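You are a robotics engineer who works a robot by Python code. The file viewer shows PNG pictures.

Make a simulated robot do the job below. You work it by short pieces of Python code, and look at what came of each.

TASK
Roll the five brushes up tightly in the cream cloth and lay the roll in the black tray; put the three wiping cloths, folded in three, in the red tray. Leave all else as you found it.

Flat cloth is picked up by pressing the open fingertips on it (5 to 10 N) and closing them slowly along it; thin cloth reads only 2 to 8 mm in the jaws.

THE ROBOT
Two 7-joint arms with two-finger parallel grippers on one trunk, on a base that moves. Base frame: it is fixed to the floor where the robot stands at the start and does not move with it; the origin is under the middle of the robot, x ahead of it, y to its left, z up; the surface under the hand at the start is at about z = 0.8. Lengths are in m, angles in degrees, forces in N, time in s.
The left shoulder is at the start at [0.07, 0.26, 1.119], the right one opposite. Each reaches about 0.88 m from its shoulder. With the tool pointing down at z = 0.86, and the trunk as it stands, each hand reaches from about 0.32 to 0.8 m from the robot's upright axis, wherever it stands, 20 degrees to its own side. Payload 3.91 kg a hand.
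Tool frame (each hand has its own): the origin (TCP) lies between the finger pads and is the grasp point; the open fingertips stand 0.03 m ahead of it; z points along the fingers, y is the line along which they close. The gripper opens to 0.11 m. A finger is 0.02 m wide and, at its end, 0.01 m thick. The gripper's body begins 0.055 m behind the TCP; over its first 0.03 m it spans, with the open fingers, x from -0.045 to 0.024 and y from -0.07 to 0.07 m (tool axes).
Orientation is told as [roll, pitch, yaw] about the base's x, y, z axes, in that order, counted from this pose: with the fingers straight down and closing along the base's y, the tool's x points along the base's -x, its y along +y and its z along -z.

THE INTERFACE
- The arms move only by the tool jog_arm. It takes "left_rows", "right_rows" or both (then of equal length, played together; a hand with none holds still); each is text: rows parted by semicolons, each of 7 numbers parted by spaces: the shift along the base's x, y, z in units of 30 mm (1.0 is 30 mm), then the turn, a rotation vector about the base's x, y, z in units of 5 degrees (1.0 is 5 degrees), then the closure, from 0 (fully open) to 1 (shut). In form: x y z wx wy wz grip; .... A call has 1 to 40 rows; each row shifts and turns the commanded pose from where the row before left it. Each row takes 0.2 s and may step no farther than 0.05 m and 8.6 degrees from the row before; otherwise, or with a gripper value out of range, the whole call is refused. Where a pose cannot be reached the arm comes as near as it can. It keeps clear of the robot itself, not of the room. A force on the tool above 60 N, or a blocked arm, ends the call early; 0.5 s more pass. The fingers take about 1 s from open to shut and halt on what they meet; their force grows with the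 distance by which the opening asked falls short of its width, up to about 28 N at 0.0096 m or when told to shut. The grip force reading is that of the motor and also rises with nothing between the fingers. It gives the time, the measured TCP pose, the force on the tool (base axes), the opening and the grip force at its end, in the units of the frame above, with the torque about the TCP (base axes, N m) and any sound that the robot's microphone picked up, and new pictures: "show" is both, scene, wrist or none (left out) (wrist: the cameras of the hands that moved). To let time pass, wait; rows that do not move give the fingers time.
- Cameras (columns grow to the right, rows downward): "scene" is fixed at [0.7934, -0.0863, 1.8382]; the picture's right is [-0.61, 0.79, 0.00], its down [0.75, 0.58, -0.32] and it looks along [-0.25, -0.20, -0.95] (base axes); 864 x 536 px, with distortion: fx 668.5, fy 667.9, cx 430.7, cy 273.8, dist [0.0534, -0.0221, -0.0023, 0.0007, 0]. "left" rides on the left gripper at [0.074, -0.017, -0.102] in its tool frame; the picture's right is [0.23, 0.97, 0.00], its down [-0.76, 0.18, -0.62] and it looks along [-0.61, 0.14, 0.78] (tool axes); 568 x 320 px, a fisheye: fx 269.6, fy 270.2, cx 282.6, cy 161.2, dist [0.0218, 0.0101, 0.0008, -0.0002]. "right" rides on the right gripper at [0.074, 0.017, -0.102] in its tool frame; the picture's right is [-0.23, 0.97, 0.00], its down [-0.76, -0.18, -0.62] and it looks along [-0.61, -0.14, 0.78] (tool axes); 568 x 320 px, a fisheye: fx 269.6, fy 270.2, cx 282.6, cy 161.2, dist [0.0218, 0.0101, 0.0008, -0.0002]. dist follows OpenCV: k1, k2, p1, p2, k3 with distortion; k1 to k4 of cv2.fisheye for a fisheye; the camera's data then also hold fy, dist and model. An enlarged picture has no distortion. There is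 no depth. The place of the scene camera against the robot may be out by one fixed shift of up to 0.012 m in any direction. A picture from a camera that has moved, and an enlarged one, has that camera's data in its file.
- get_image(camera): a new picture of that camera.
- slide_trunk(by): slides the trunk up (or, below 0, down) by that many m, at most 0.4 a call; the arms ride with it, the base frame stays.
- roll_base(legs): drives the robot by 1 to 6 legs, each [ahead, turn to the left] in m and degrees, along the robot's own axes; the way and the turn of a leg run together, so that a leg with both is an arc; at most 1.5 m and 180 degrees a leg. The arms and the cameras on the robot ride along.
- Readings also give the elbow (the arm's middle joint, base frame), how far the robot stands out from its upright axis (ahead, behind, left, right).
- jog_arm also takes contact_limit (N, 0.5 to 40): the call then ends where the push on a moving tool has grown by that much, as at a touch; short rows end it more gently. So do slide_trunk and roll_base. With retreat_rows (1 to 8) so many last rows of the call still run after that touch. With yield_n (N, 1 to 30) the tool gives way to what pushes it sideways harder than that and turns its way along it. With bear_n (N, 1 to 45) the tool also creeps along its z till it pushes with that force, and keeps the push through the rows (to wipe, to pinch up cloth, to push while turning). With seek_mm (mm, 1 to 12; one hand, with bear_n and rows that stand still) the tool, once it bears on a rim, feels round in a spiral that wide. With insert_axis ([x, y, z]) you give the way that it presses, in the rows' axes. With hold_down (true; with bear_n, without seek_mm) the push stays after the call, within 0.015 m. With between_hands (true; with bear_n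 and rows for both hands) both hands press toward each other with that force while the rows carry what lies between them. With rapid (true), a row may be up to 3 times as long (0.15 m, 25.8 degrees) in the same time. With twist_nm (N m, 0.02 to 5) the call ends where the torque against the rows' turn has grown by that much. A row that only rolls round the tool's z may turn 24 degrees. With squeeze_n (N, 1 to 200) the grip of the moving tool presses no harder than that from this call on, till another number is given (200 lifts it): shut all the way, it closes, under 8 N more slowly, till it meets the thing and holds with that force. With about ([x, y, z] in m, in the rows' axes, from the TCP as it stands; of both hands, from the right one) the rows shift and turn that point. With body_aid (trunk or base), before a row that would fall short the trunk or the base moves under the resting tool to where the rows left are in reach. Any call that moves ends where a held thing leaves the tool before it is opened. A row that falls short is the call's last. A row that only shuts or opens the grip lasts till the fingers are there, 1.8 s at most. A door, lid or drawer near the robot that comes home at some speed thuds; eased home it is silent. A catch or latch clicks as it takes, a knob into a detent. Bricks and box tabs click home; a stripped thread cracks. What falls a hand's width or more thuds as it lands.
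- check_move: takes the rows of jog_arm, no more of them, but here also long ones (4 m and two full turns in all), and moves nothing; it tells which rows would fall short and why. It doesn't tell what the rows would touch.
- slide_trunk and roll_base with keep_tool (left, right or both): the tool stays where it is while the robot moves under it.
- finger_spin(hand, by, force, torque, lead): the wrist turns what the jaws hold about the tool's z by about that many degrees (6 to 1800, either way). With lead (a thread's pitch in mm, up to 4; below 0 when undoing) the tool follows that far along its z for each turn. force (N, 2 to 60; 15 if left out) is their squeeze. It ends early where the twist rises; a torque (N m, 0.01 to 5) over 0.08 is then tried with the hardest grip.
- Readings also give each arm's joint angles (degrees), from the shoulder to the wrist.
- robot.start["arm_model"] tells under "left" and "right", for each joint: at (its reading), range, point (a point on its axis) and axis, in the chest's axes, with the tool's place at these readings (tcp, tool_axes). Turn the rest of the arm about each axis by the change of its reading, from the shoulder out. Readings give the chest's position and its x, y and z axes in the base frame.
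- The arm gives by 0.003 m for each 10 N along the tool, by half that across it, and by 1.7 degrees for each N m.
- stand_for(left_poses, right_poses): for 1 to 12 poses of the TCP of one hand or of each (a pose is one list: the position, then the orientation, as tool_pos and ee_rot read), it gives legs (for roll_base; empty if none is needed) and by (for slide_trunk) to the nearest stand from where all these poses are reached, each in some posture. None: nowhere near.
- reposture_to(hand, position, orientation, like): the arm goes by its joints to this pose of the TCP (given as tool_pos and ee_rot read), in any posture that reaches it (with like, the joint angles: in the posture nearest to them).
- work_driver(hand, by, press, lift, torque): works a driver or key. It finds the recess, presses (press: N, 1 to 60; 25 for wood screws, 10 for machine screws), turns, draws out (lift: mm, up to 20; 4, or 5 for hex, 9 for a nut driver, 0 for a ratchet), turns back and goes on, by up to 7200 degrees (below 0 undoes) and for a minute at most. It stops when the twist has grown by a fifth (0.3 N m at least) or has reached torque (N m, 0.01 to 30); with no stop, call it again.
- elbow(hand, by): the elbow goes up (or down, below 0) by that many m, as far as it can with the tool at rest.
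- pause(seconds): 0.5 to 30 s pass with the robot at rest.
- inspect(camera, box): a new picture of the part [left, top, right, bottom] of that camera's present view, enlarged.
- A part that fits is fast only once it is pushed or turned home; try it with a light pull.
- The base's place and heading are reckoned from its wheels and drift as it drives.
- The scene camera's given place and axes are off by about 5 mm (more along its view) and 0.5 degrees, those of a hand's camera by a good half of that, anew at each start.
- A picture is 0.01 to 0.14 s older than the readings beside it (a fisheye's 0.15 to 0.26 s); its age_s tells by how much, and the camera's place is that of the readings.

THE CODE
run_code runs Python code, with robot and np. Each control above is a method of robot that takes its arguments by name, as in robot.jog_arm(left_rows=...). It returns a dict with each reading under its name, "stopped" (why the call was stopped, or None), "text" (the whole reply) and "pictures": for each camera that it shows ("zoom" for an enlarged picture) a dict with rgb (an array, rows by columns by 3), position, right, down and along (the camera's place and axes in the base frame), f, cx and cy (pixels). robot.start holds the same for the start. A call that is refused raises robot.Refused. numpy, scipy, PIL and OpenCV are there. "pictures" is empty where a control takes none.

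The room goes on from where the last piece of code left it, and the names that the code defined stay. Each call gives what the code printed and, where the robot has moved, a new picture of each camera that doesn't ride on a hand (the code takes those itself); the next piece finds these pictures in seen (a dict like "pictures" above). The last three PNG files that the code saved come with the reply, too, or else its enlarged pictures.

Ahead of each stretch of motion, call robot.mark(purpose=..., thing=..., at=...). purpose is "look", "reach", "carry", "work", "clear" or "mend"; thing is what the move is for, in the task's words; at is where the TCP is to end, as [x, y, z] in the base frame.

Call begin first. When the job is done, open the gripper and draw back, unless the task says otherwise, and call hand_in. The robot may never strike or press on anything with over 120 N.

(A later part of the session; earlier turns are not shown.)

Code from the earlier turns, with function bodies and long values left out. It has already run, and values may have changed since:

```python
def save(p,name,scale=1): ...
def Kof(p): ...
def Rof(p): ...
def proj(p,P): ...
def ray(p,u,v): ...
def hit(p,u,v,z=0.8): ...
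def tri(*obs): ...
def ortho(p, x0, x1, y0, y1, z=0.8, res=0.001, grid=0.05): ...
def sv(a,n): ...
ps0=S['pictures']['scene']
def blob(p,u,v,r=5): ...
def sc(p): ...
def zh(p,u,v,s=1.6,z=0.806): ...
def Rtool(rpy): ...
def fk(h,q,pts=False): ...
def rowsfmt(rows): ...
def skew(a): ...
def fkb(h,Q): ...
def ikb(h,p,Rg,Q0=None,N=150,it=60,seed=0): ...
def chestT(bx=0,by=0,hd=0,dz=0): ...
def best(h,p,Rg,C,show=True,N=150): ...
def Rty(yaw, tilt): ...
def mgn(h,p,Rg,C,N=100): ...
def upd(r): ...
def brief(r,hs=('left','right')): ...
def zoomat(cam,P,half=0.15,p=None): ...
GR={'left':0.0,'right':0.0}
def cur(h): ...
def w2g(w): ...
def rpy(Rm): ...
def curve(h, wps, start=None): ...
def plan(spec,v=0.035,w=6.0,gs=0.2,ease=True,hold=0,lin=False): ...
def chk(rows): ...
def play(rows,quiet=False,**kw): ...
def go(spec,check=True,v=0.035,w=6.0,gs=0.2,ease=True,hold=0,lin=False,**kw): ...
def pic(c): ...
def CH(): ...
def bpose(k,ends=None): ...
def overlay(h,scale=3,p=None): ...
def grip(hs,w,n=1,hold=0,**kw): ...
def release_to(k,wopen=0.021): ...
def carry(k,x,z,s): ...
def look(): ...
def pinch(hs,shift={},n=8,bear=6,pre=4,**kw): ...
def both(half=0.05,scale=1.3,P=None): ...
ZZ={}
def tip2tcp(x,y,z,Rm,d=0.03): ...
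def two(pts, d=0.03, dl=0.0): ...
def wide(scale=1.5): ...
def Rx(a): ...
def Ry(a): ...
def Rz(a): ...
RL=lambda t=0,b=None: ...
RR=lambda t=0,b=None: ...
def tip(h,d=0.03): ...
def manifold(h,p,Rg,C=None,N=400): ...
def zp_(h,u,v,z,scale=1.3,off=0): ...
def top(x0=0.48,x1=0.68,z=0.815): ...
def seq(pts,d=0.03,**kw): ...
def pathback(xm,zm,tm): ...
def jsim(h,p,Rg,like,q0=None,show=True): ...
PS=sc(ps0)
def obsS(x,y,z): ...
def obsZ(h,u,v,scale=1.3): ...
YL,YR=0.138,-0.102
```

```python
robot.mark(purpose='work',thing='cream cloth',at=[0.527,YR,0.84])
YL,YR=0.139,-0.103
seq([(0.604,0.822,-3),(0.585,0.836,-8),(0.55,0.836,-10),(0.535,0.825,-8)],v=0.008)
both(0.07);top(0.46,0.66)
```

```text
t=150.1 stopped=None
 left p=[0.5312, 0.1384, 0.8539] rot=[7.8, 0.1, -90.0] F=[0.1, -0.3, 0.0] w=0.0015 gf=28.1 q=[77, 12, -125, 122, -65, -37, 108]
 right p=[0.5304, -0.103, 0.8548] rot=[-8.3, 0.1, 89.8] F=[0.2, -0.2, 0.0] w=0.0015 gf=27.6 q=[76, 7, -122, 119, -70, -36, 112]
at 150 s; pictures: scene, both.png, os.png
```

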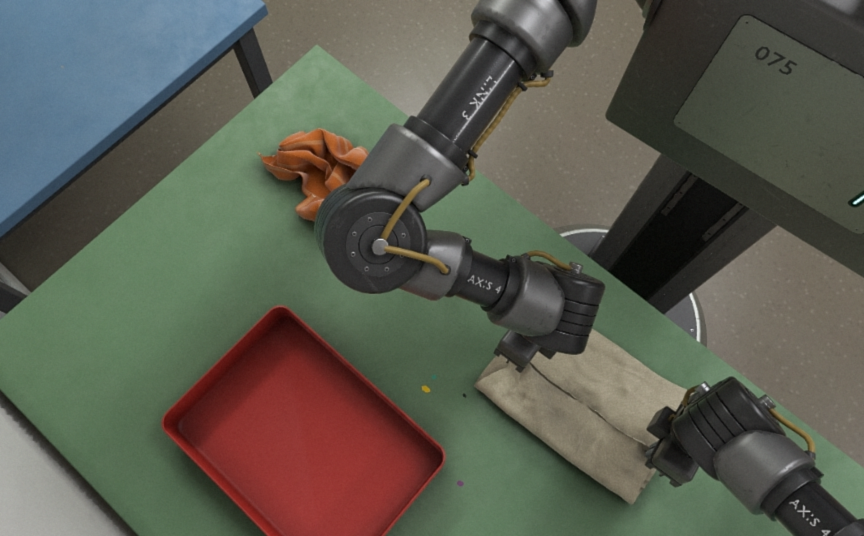

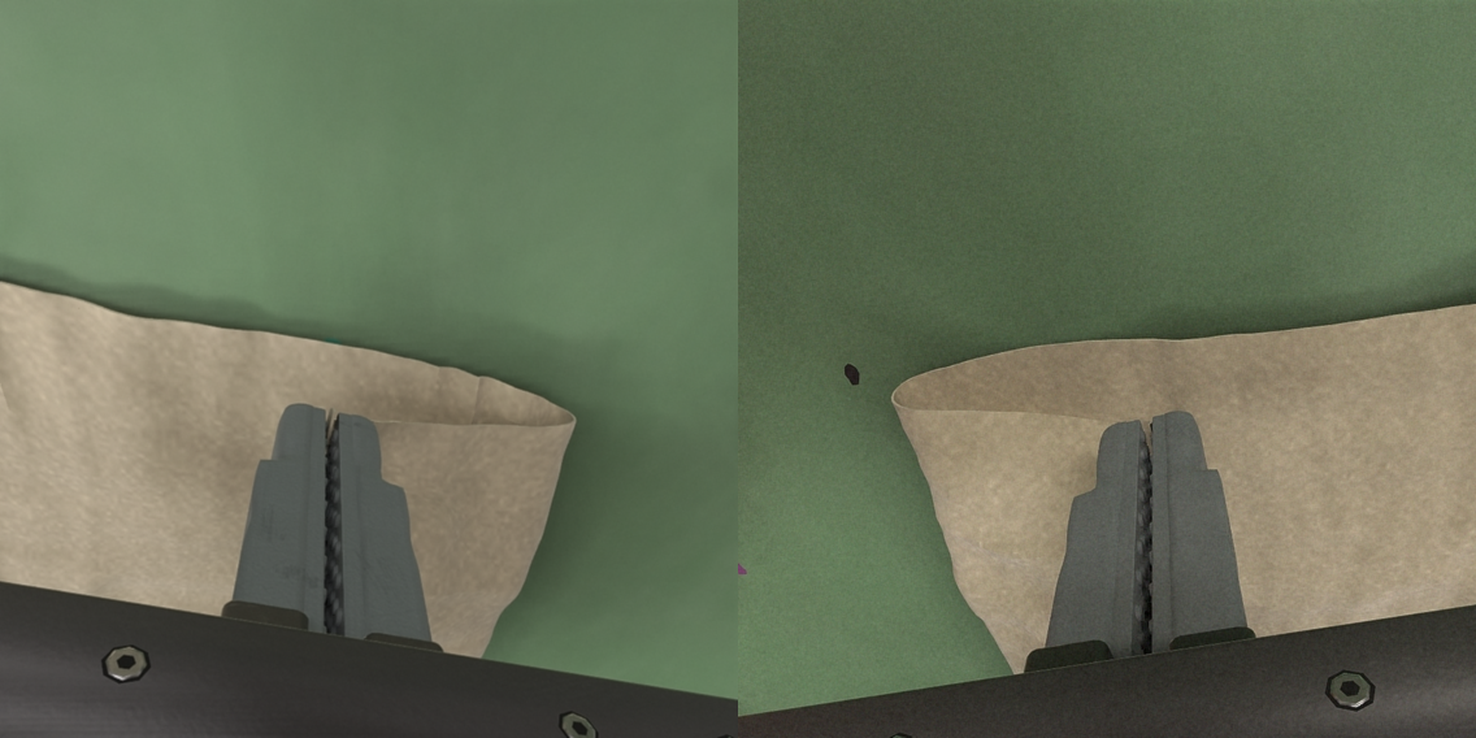

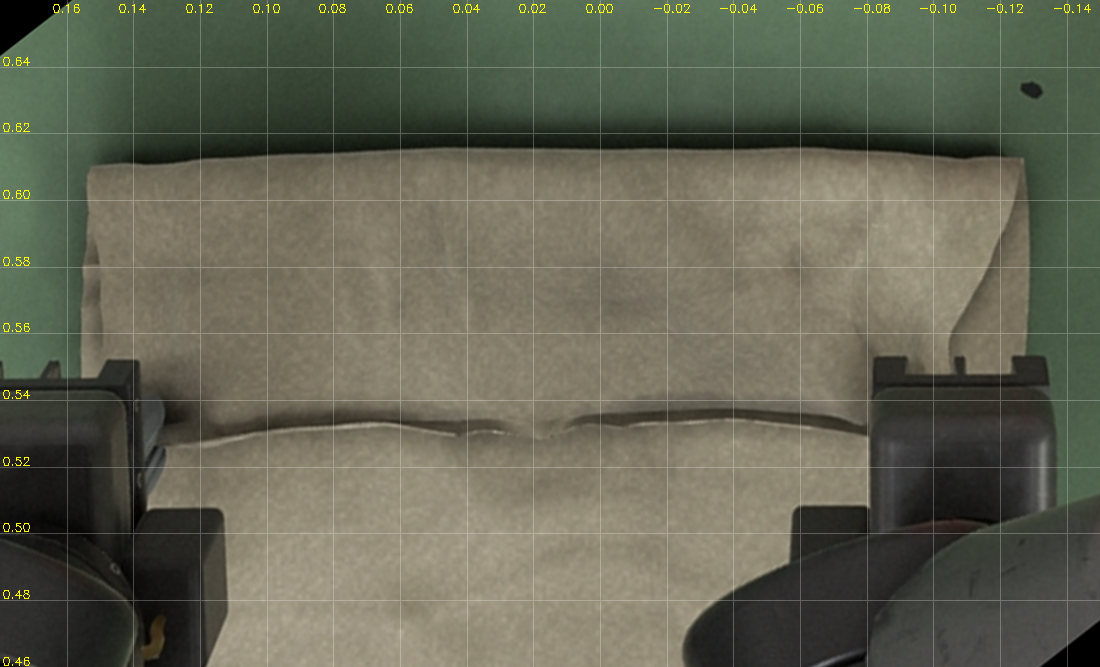

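```python
YL,YR=0.142,-0.114
seq([(0.526,0.815,-5),(0.522,0.805,0)],v=0.008)
both(0.07);top(0.46,0.66)
```

```text
t=151.6 stopped=None
 left p=[0.5211, 0.1423, 0.8358] rot=[0.3, -0.1, -90.0] F=[0.2, -0.9, -0.1] w=0.0015 gf=27.8 q=[75, 15, -125, 117, -61, -30, 99]
 right p=[0.5221, -0.1132, 0.8351] rot=[0.2, 0.0, 89.9] F=[0.2, 1.0, 0.9] w=0.0015 gf=27.9 q=[73, 11, -121, 114, -64, -28, 101]
at 152 s; pictures: scene, both.png, os.png
```

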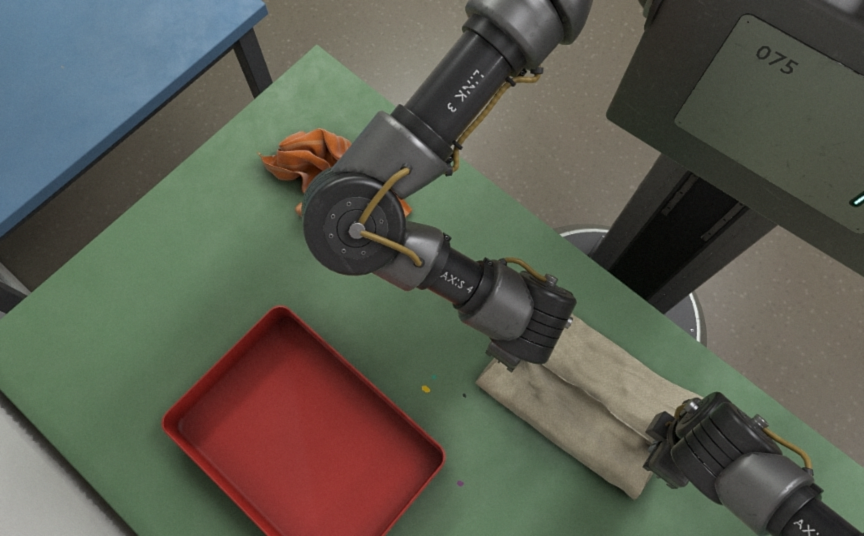

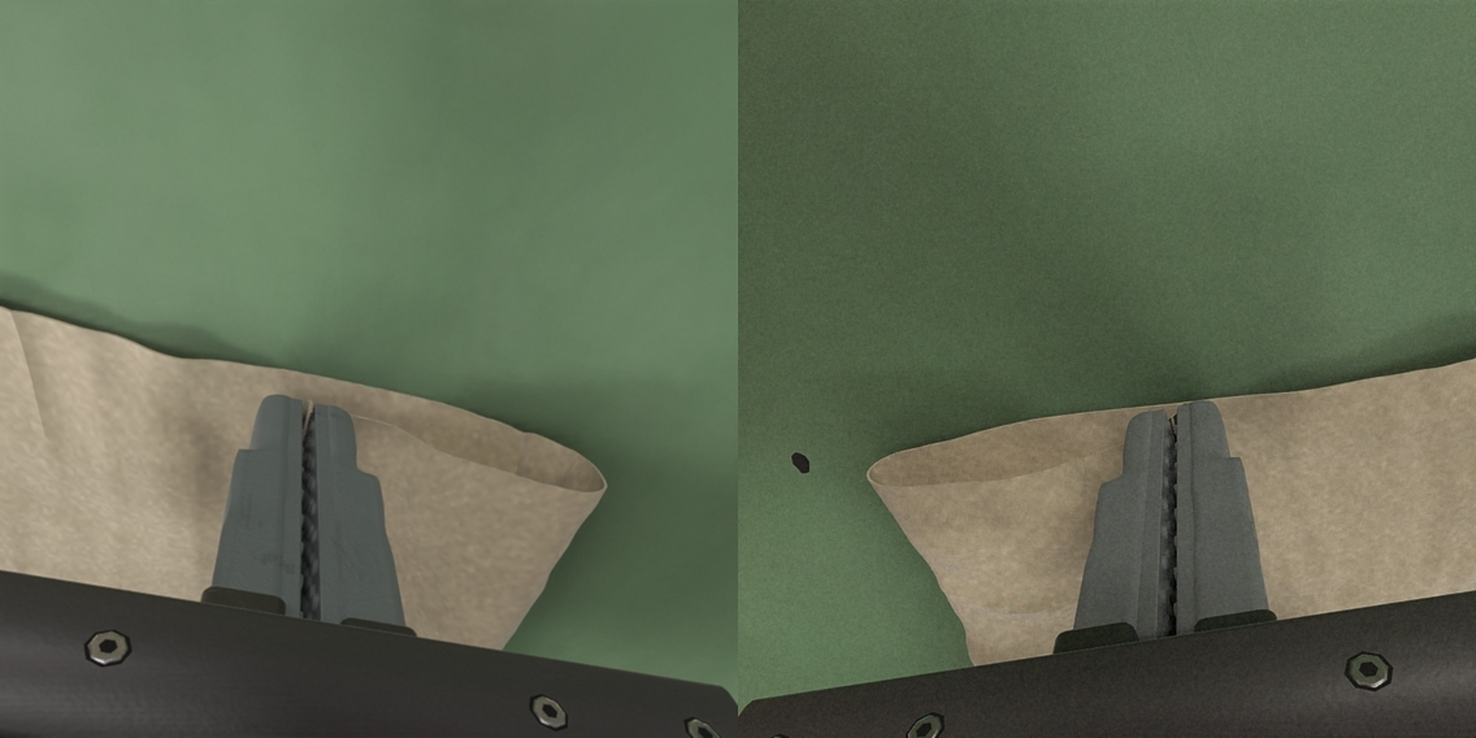

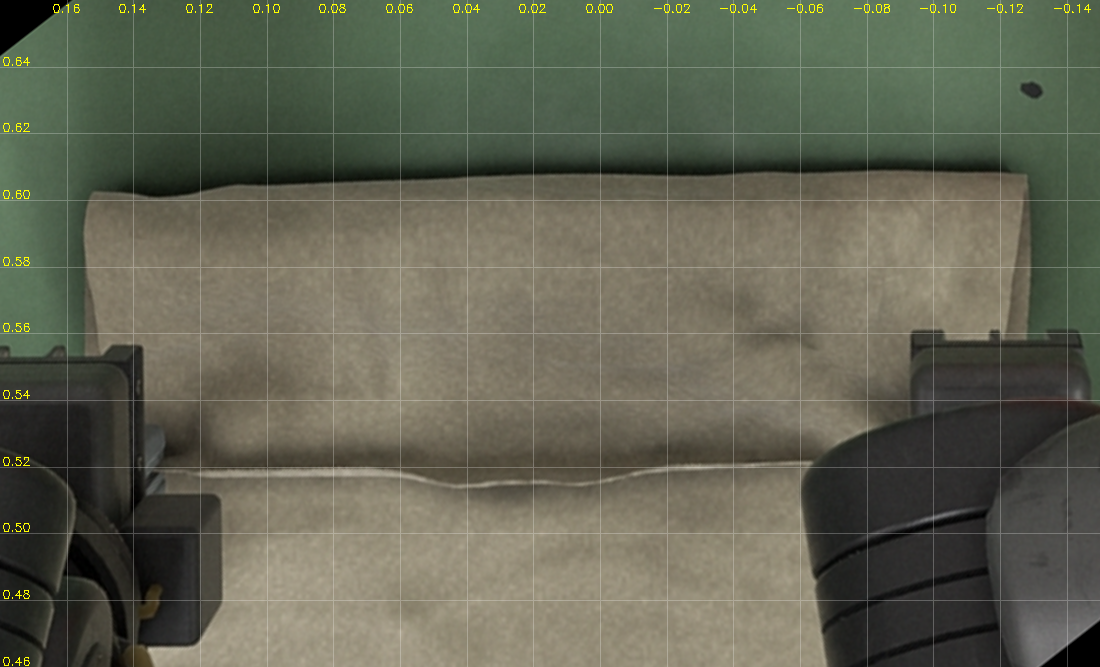

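```python
for b in(10,15):
 for x in(0.62,0.64,0.66):
  for t in(0,-45):
    ms=[m for m in manifold('right',tip2tcp(x,-0.027,0.828,RR(t,b),0.015),RR(t,b),N=200) if 90<m[0]<135]
    print(b,x,t,[(m[0],m[2][4],m[2][5]) for m in ms])
robot.mark(purpose='clear',thing='cream cloth',at=[0.522,YR,0.87])
grip(['left','right'],0.012,quiet=True)
BETA=13
YL,YR=0.015+0.042,0.015-0.042
robot.mark(purpose='reach',thing='brushes in the cream cloth',at=[0.5625,YR,0.835])
wl=[(tip2tcp(0.522,0.142,0.828,RL(0,0)),RL(0,0)),(tip2tcp(0.54,0.10,0.85,RL(0,7)),RL(0,7),0.07),(tip2tcp(0.5625,YL,0.835,RL(0)),RL(0),0.105),(tip2tcp(0.5625,YL,0.8065,RL(0)),)]
wr=[(tip2tcp(0.522,-0.114,0.828,RR(0,0)),RR(0,0)),(tip2tcp(0.54,-0.07,0.85,RR(0,7)),RR(0,7),0.07),(tip2tcp(0.5625,YR,0.835,RR(0)),RR(0),0.105),(tip2tcp(0.5625,YR,0.8065,RR(0)),)]
go({'left':wl,'right':wr},v=0.02)
both(0.07);top(0.46,0.66)
```

```text
10 0.62 0 [(93, -71, -25), (107, -59, -18), (123, -45, -12)]
10 0.62 -45 [(101, -31, -81), (116, -63, -77), (132, -69, -72)]
10 0.64 0 [(109, -57, -15), (124, -44, -9)]
10 0.64 -45 [(98, -14, -78), (118, -48, -74), (134, -56, -70)]
10 0.66 0 [(109, -58, -13), (125, -44, -6)]
10 0.66 -45 [(108, -28, -74), (123, -41, -71)]
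15 0.62 0 [(99, -58, -20), (116, -44, -14), (131, -30, -10)]
15 0.62 -45 [(104, 24, -76), (118, -8, -77)]
15 0.64 0 [(99, -59, -18), (120, -41, -10)]
15 0.64 -45 [(102, 15, -73), (120, -8, -73), (134, -24, -72)]
15 0.66 0 [(96, -62, -18), (111, -50, -11), (125, -37, -6)]
15 0.66 -45 [(94, 14, -69), (113, -1, -70), (132, -17, -69)]
t=154.9 stopped=None
 left p=[0.5626, 0.0643, 0.8359] rot=[0.2, -13.3, -90.1] F=[-0.1, -0.1, 0.1] w=0.1054 gf=0.1 q=[73, 16, -118, 108, -49, -25, 84]
 right p=[0.5625, -0.0337, 0.8355] rot=[-0.1, -13.2, 90.4] F=[-0.2, 0.2, 0.3] w=0.1054 gf=0.1 q=[71, 12, -115, 105, -52, -25, 85]
at 155 s; pictures: scene, both.png, os.png
```

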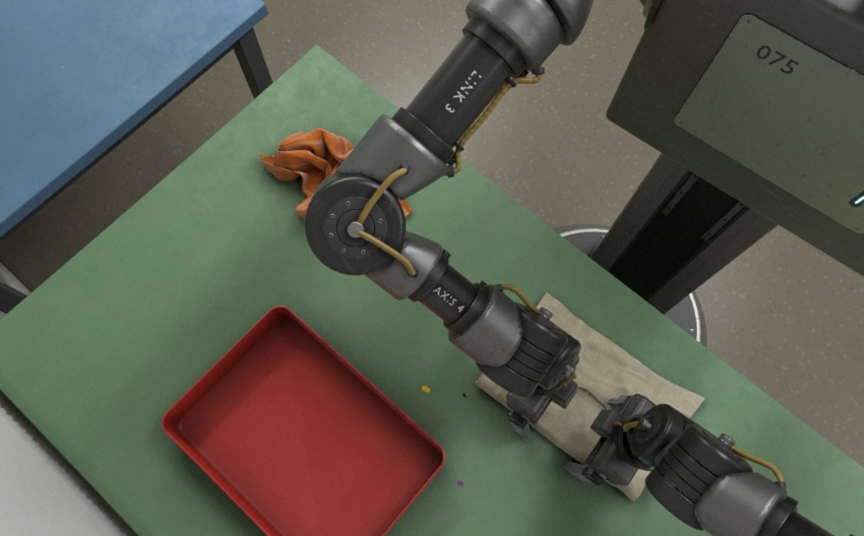

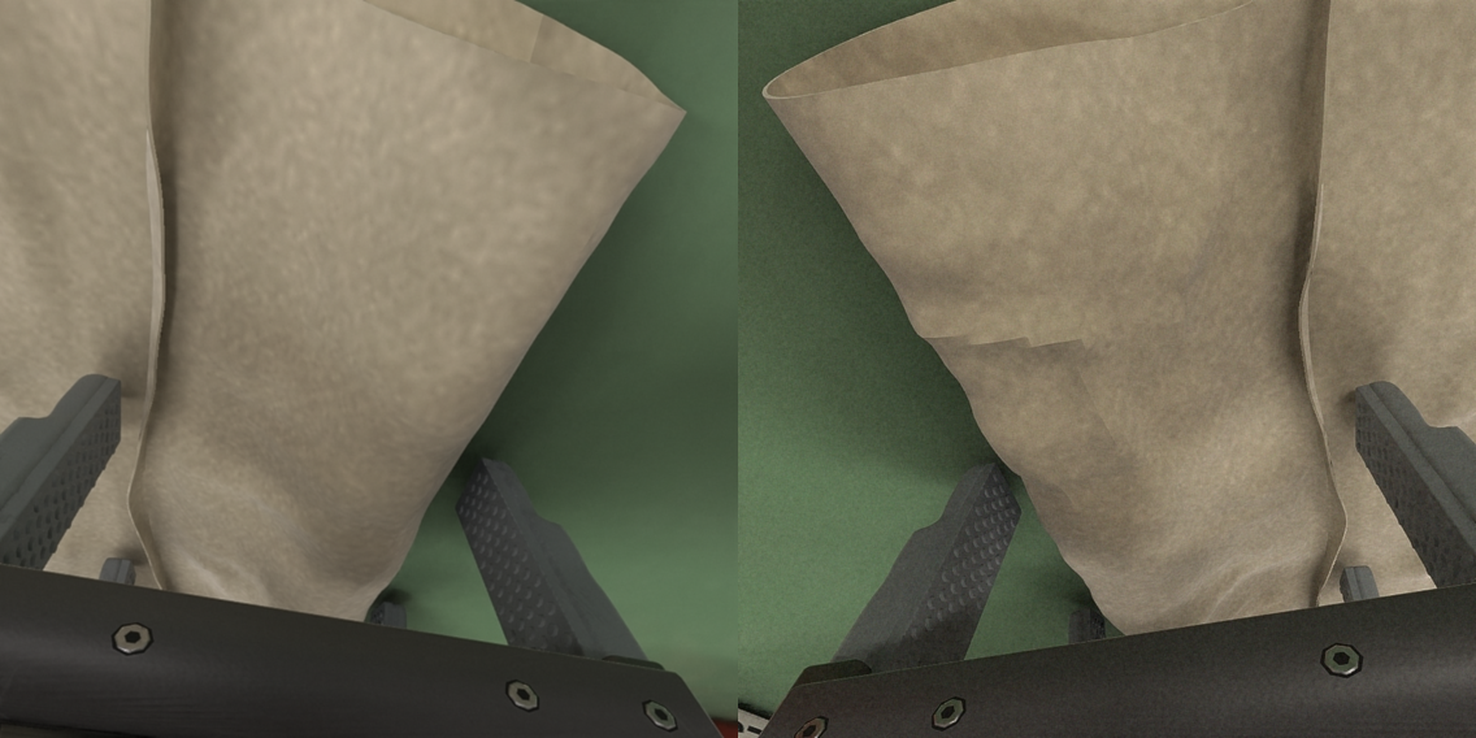

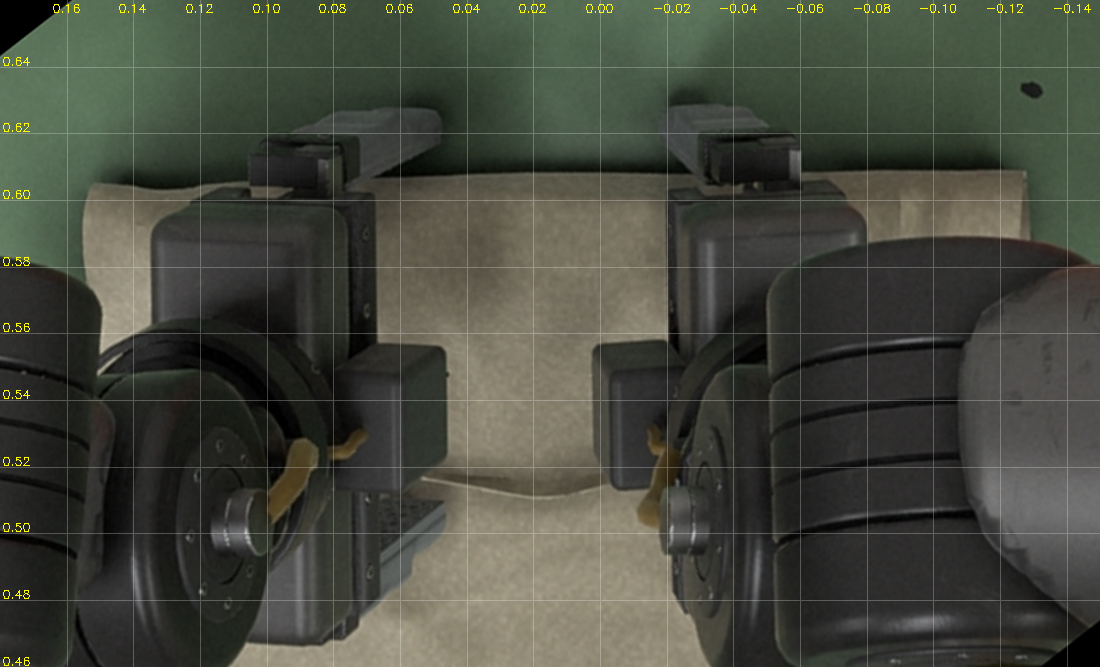

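```python
robot.mark(purpose='work',thing='brushes in the cream cloth',at=[0.597,YR,0.836])
def rows2(n,dx,dz,w0,w1,hs=('left','right')):
    return {h:[[dx/n/0.03,0,dz/n/0.03,0,0,0,w2g(w0+(w1-w0)*(i+1)/n)] for i in range(n)] for h in hs}
def cat(*rs): return {h:sum([r[h] for r in rs],[]) for h in rs[0]}
play(cat(rows2(2,0.002,0,0.105,0.09),rows2(8,0.020,0.001,0.09,0.05)),squeeze_n=8)
both(0.07);top(0.46,0.66)
```

```text
t=158.5 stopped=None
 left p=[0.5844, 0.064, 0.8363] rot=[0.0, -13.3, -90.0] F=[-0.1, -0.2, -0.1] w=0.0605 gf=0.1 q=[73, 16, -117, 104, -49, -22, 81]
 right p=[0.5844, -0.0345, 0.8363] rot=[0.0, -13.2, 90.4] F=[-0.2, 0.1, 0.0] w=0.0605 gf=0.0 q=[72, 12, -114, 101, -52, -22, 82]
at 159 s; pictures: scene, both.png, os.png
```

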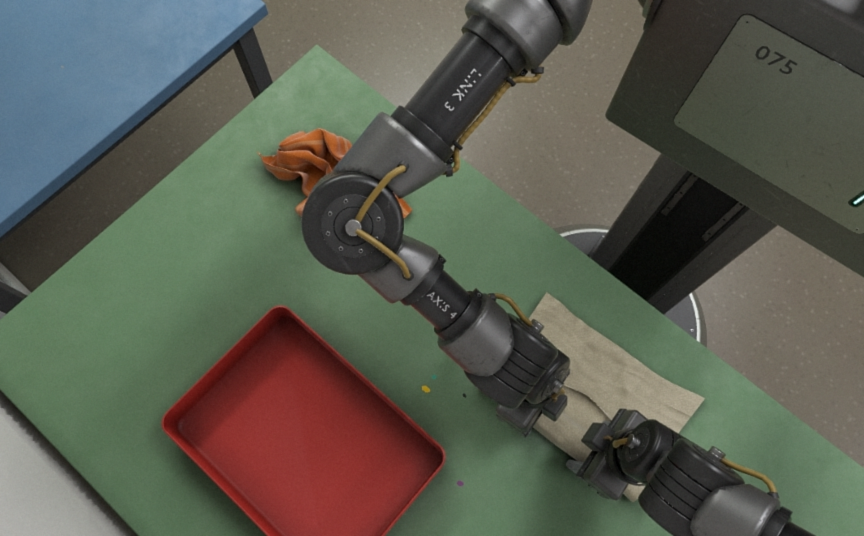

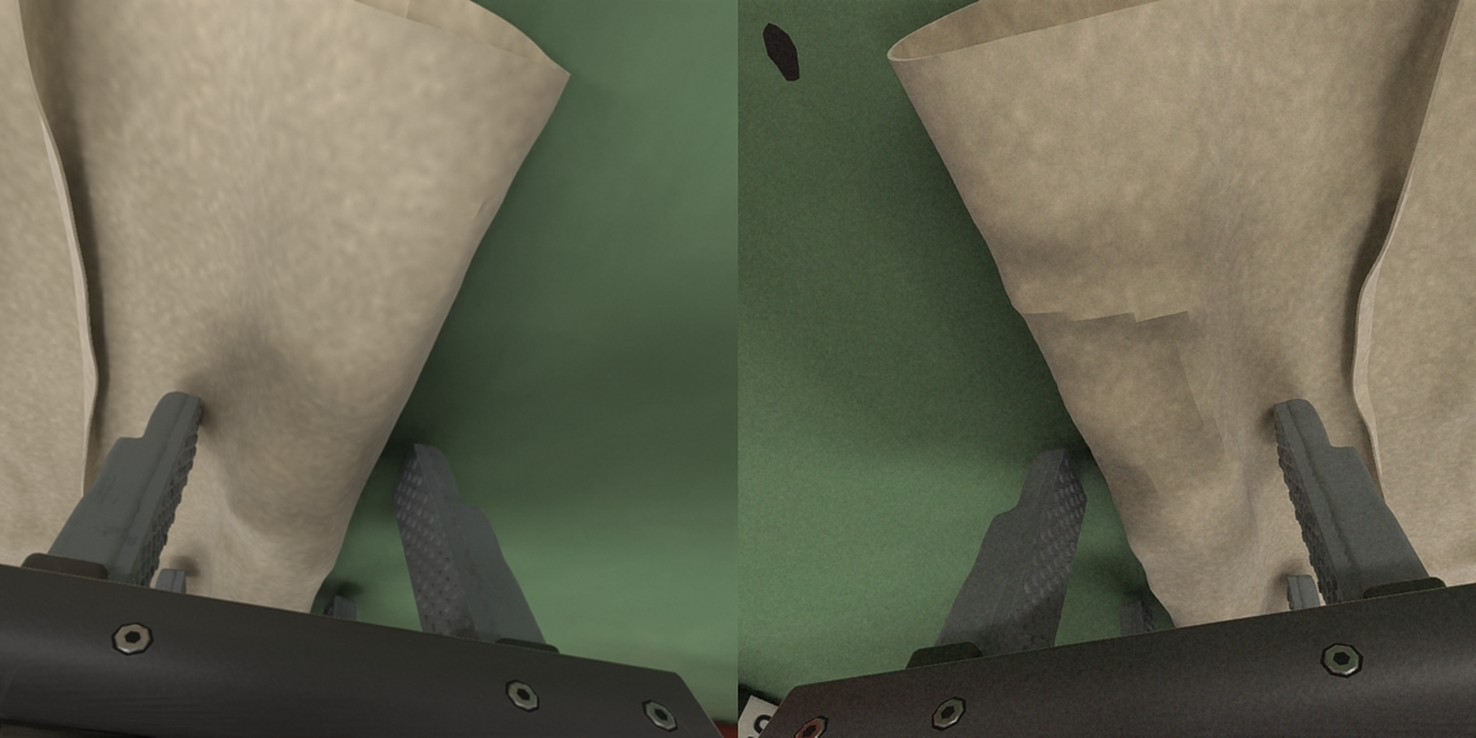

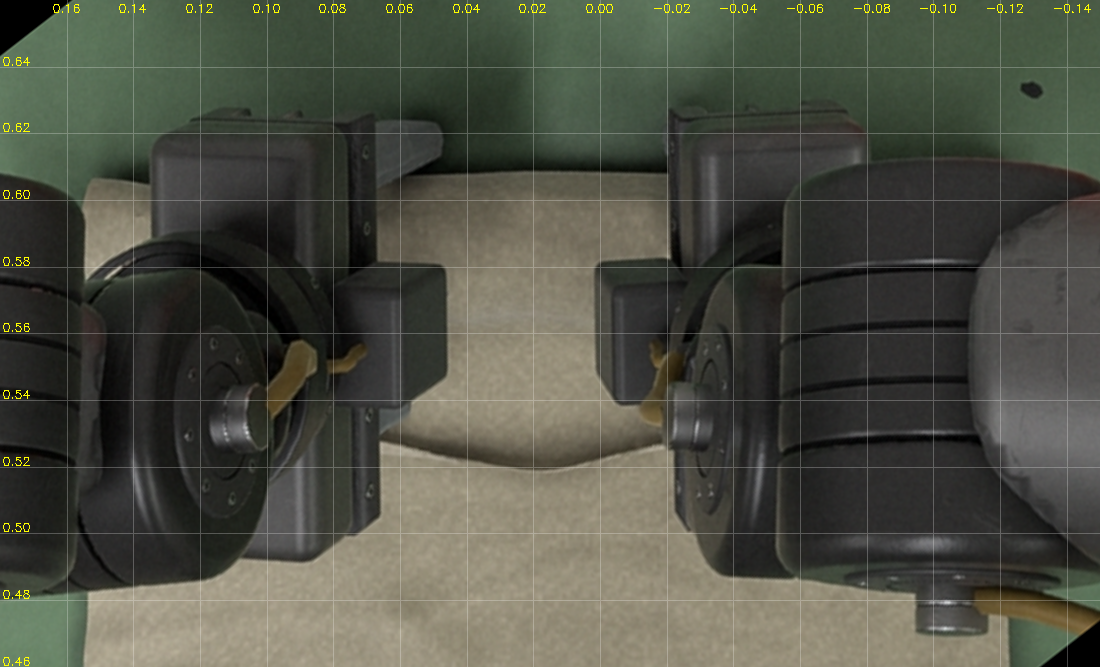

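```python
r=upd(robot.pause(seconds=0.5));brief(r)
play(rows2(7,0.012,0.0,0.05,0.018),squeeze_n=8)
both(0.07);top(0.46,0.66)
```

```text
t=159.3 stopped=None
 left p=[0.5848, 0.0639, 0.8369] rot=[0.0, -13.3, -90.0] F=[0.1, -0.1, -0.1] w=0.0515 gf=0.1 q=[74, 16, -117, 104, -49, -22, 82]
 right p=[0.5844, -0.0339, 0.8359] rot=[0.0, -13.2, 90.4] F=[-0.1, -0.1, -0.1] w=0.0515 gf=0.1 q=[72, 11, -115, 101, -51, -21, 83]
t=161.2 stopped=None
 left p=[0.597, 0.064, 0.8374] rot=[0.0, -13.3, -90.0] F=[0.6, 0.9, 1.2] w=0.0375 gf=7.0 q=[74, 15, -118, 102, -48, -20, 80]
 right p=[0.596, -0.0346, 0.8361] rot=[0.2, -13.1, 90.3] F=[-1.4, -1.1, 0.6] w=0.0375 gf=7.2 q=[73, 11, -114, 99, -51, -20, 81]
at 161 s; pictures: scene, both.png, os.png
```

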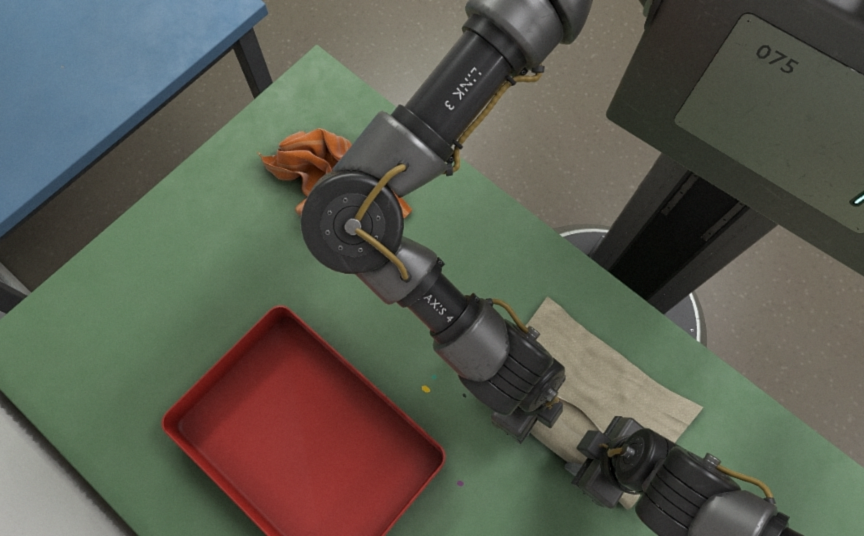

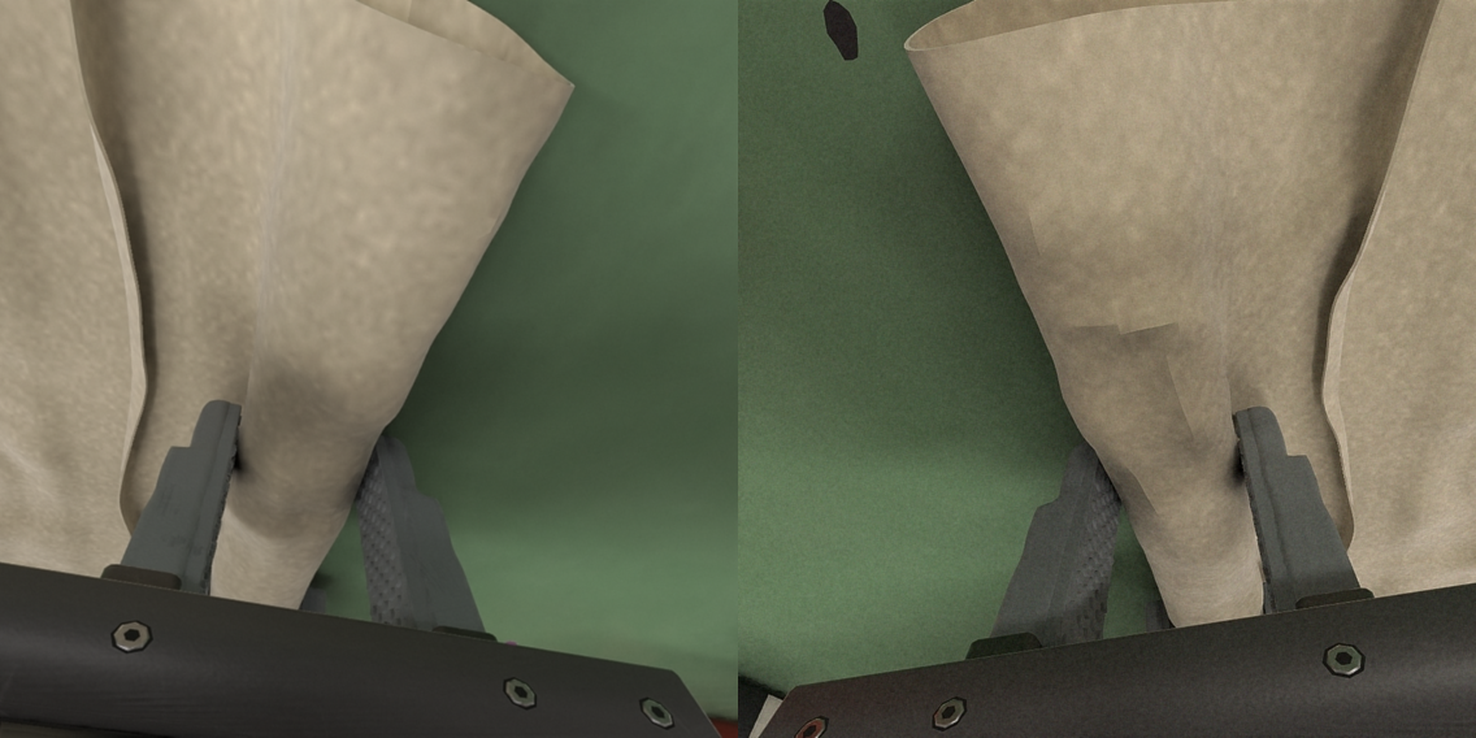

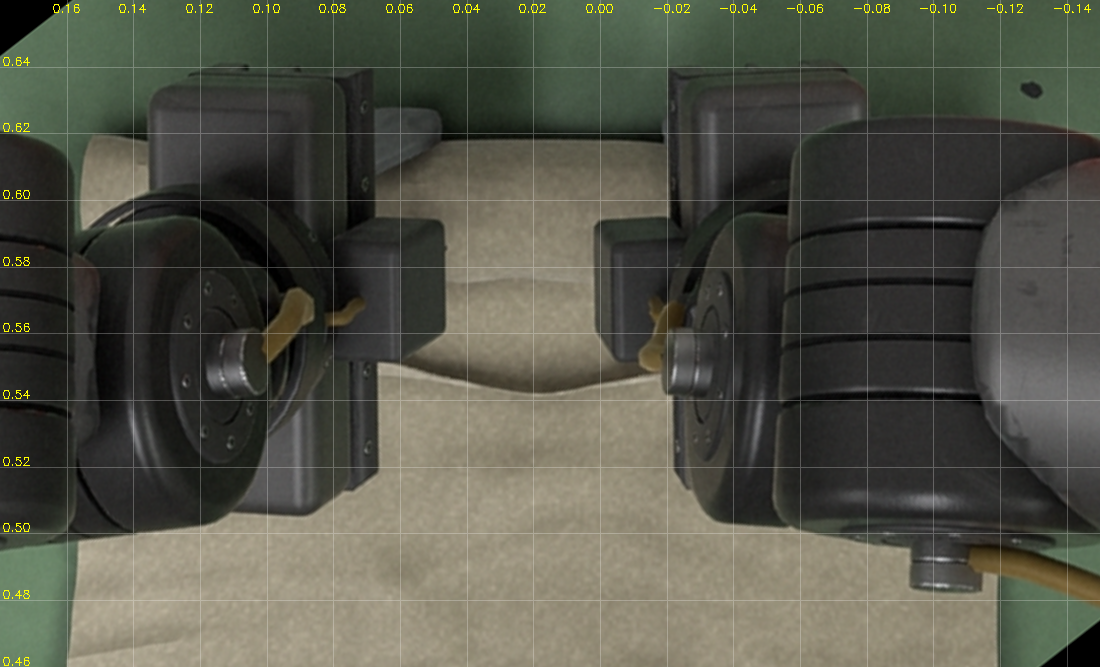

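```python
g=GR['left']
rows={h:[[0,0,0.002/0.03,0,0,0,g]]*5+[[0,0,0,0,0,0,g]]*4 for h in('left','right')}
play(rows,squeeze_n=8)
both(0.07);top(0.46,0.66)
```

```text
t=163.1 stopped=None
 left p=[0.597, 0.0641, 0.8464] rot=[0.0, -13.3, -90.0] F=[1.1, 0.4, -0.3] w=0.0375 gf=6.1 q=[75, 16, -117, 104, -49, -19, 82]
 right p=[0.5961, -0.0346, 0.8463] rot=[0.2, -13.1, 90.3] F=[-1.0, -0.4, -0.6] w=0.0375 gf=6.6 q=[74, 12, -114, 100, -52, -19, 83]
at 163 s; pictures: scene, both.png, os.png
```

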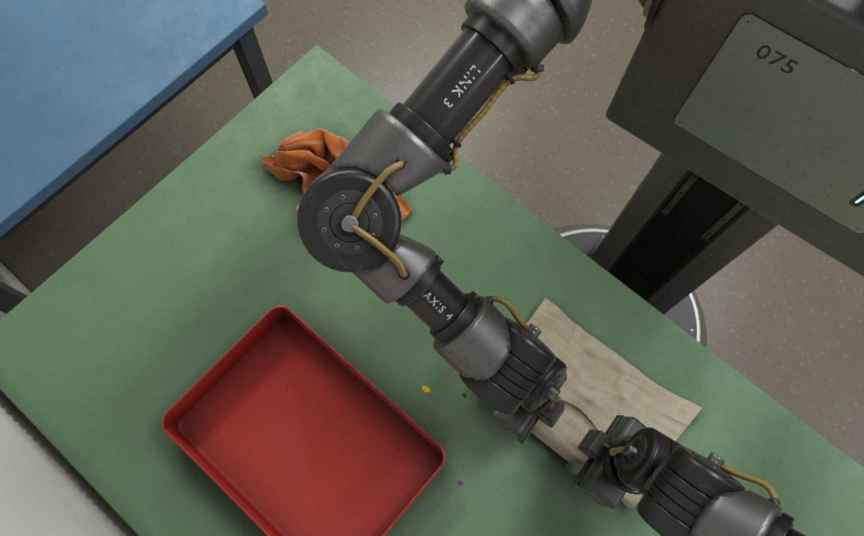

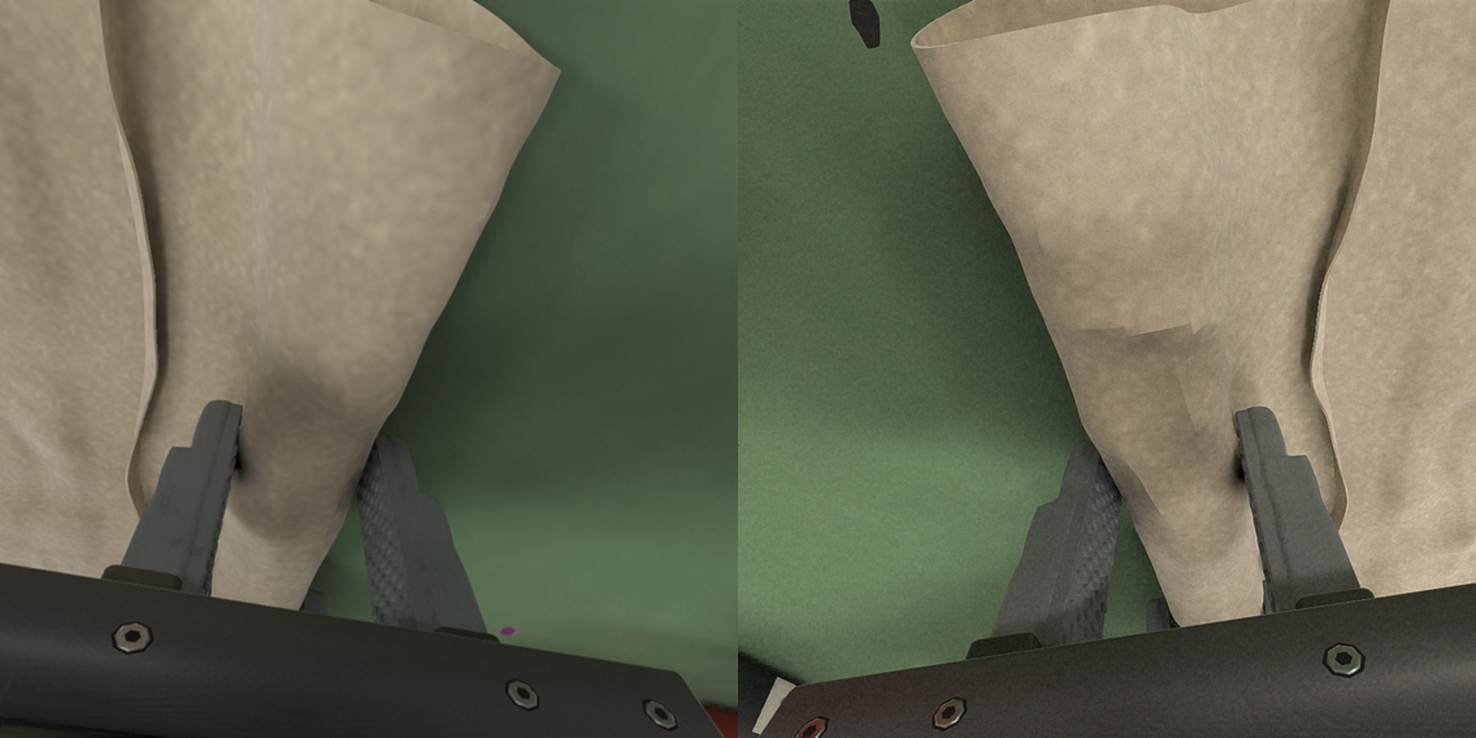

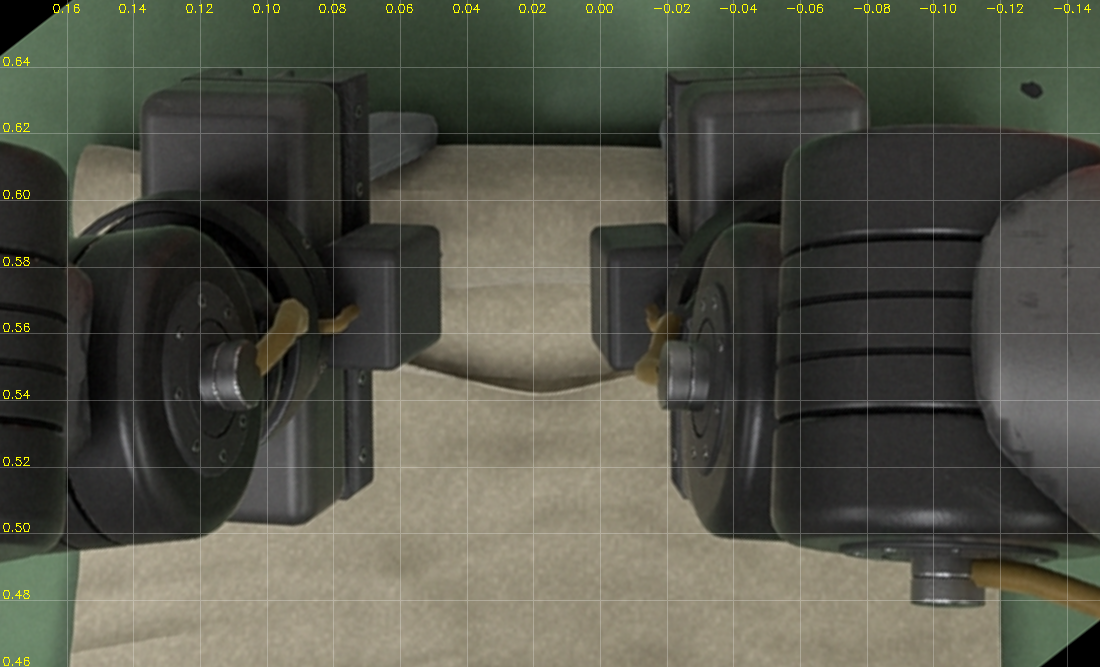

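```python
for b in(13,20):
 for x in(0.58,0.61,0.64):
  for t in(35,30,-55,-60):
    ms=[m for m in manifold('right',tip2tcp(x,-0.02,0.84,RR(t,b),0.012),RR(t,b),N=160) if 85<m[0]<150]
    print(b,x,t,[(m[0],m[1],m[2][4],m[2][5]) for m in ms])
```

```text
13 0.58 35 [(97, 0, -84, 10), (112, 15, -69, 23), (126, 23, -49, 33), (140, 5, -25, 38)]
13 0.58 30 [(90, 0, -84, 3), (109, 17, -66, 16), (124, 23, -47, 26), (142, 3, -22, 31)]
13 0.58 -55 [(89, 0, -84, -102), (109, 10, -30, -96)]
13 0.58 -60 [(88, 0, -84, -109), (107, 11, -40, -102)]
13 0.61 35 [(107, 0, -84, 16), (124, 21, -63, 34), (142, 5, -28, 44)]
13 0.61 30 [(97, 0, -84, 6), (111, 14, -70, 19), (125, 25, -52, 29), (140, 7, -29, 36)]
13 0.61 -55 [(107, 0, -84, -94)]
13 0.61 -60 [(102, 0, -84, -102), (117, 7, -37, -96)]
13 0.64 35 [(133, 7, -76, 35), (148, 0, -22, 51)]
13 0.64 30 [(108, 0, -84, 12), (123, 17, -67, 29), (137, 15, -42, 39)]
13 0.64 -55 [(123, 0, -3, -85), (144, 0, -82, -78)]
13 0.64 -60 [(122, 0, -84, -93)]
20 0.58 35 [(87, 0, -84, 7), (105, 17, -66, 21), (123, 23, -42, 31), (138, 4, -18, 36)]
20 0.58 30 [(97, 14, -70, 11), (112, 31, -52, 20), (127, 18, -34, 26), (142, 0, -11, 29)]
20 0.58 -55 [(115, 0, -84, -98), (129, 0, -42, -94)]
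20 0.58 -60 [(109, 0, -84, -106), (126, 0, -43, -99)]
20 0.61 35 [(96, 0, -84, 11), (118, 26, -58, 32), (132, 15, -33, 39)]
20 0.61 30 [(87, 0, -84, 3), (101, 13, -71, 15), (115, 29, -54, 25), (131, 15, -32, 32)]
20 0.61 -55 [(86, 1, 83, -63), (139, 0, -84, -89)]
20 0.61 -60 [(126, 0, -84, -98)]
20 0.64 35 [(114, 0, -84, 19), (128, 24, -54, 41), (143, 2, -18, 48)]
20 0.64 30 [(96, 0, -84, 7), (119, 25, -58, 29), (133, 15, -34, 38)]
20 0.64 -55 [(95, 6, 69, -65)]
20 0.64 -60 [(95, 1, 82, -63)]
at 163 s; pictures: none, as the robot has not moved
```

```python
D=0.0225
print(tip('left',D),tip('right',D))
YL,YR=tip('left',D)[1],tip('right',D)[1]
rows=plan(two([(0.610,0.831,-15),(0.622,0.837,-33),(0.632,0.840,-50)],d=D),v=0.01,w=5)
# would the right hand get back to +35 afterwards?
back=two([(0.610,0.831,-15),(0.622,0.837,-33),(0.632,0.840,-50),(0.605,0.863,-50),(0.62,0.88,-20),(0.65,0.87,35),(0.632,0.84,35)],d=D)
print(chk(plan({'right':back['right']})));print(chk(plan({'left':back['left']})))
robot.mark(purpose='work',thing='brushes in the cream cloth',at=[0.615,YR,0.855])
print(chk(rows));play(rows,squeeze_n=8)
both(0.07);top(0.46,0.68,0.83)
```

```text
[0.597      0.05892388 0.82450348] [ 0.59599476 -0.02950086  0.82438567]
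right hand would fall short: row 17, 21, 22, 23, 24, 25 (row 17: the arm would meet the robot's body; short by 0.006 m and 5.0 degrees; another posture of the arm reaches the last pose; with body_aid the robot looks for a place from which the rows are in reach)
left hand would fall short: row 20, 21, 22, 23, 24, 25 (row 20: the arm would meet the robot's body; short by 0.007 m and 6.0 degrees; another posture of the arm reaches the last pose; with body_aid the robot looks for a place from which the rows are in reach)
every row is in reach
t=166.0 stopped=None
 left p=[0.6149, 0.0636, 0.8548] rot=[50.8, -8.6, -99.8] F=[-0.2, 0.8, 0.1] w=0.0378 gf=6.9 q=[76, 1, -146, 113, -18, -84, 78]
 right p=[0.6154, -0.0346, 0.854] rot=[-50.9, -8.3, 100.0] F=[-0.4, -1.5, -0.3] w=0.0375 gf=6.5 q=[71, 1, -135, 110, -39, -84, 86]
at 166 s; pictures: scene, both.png, os.png
```

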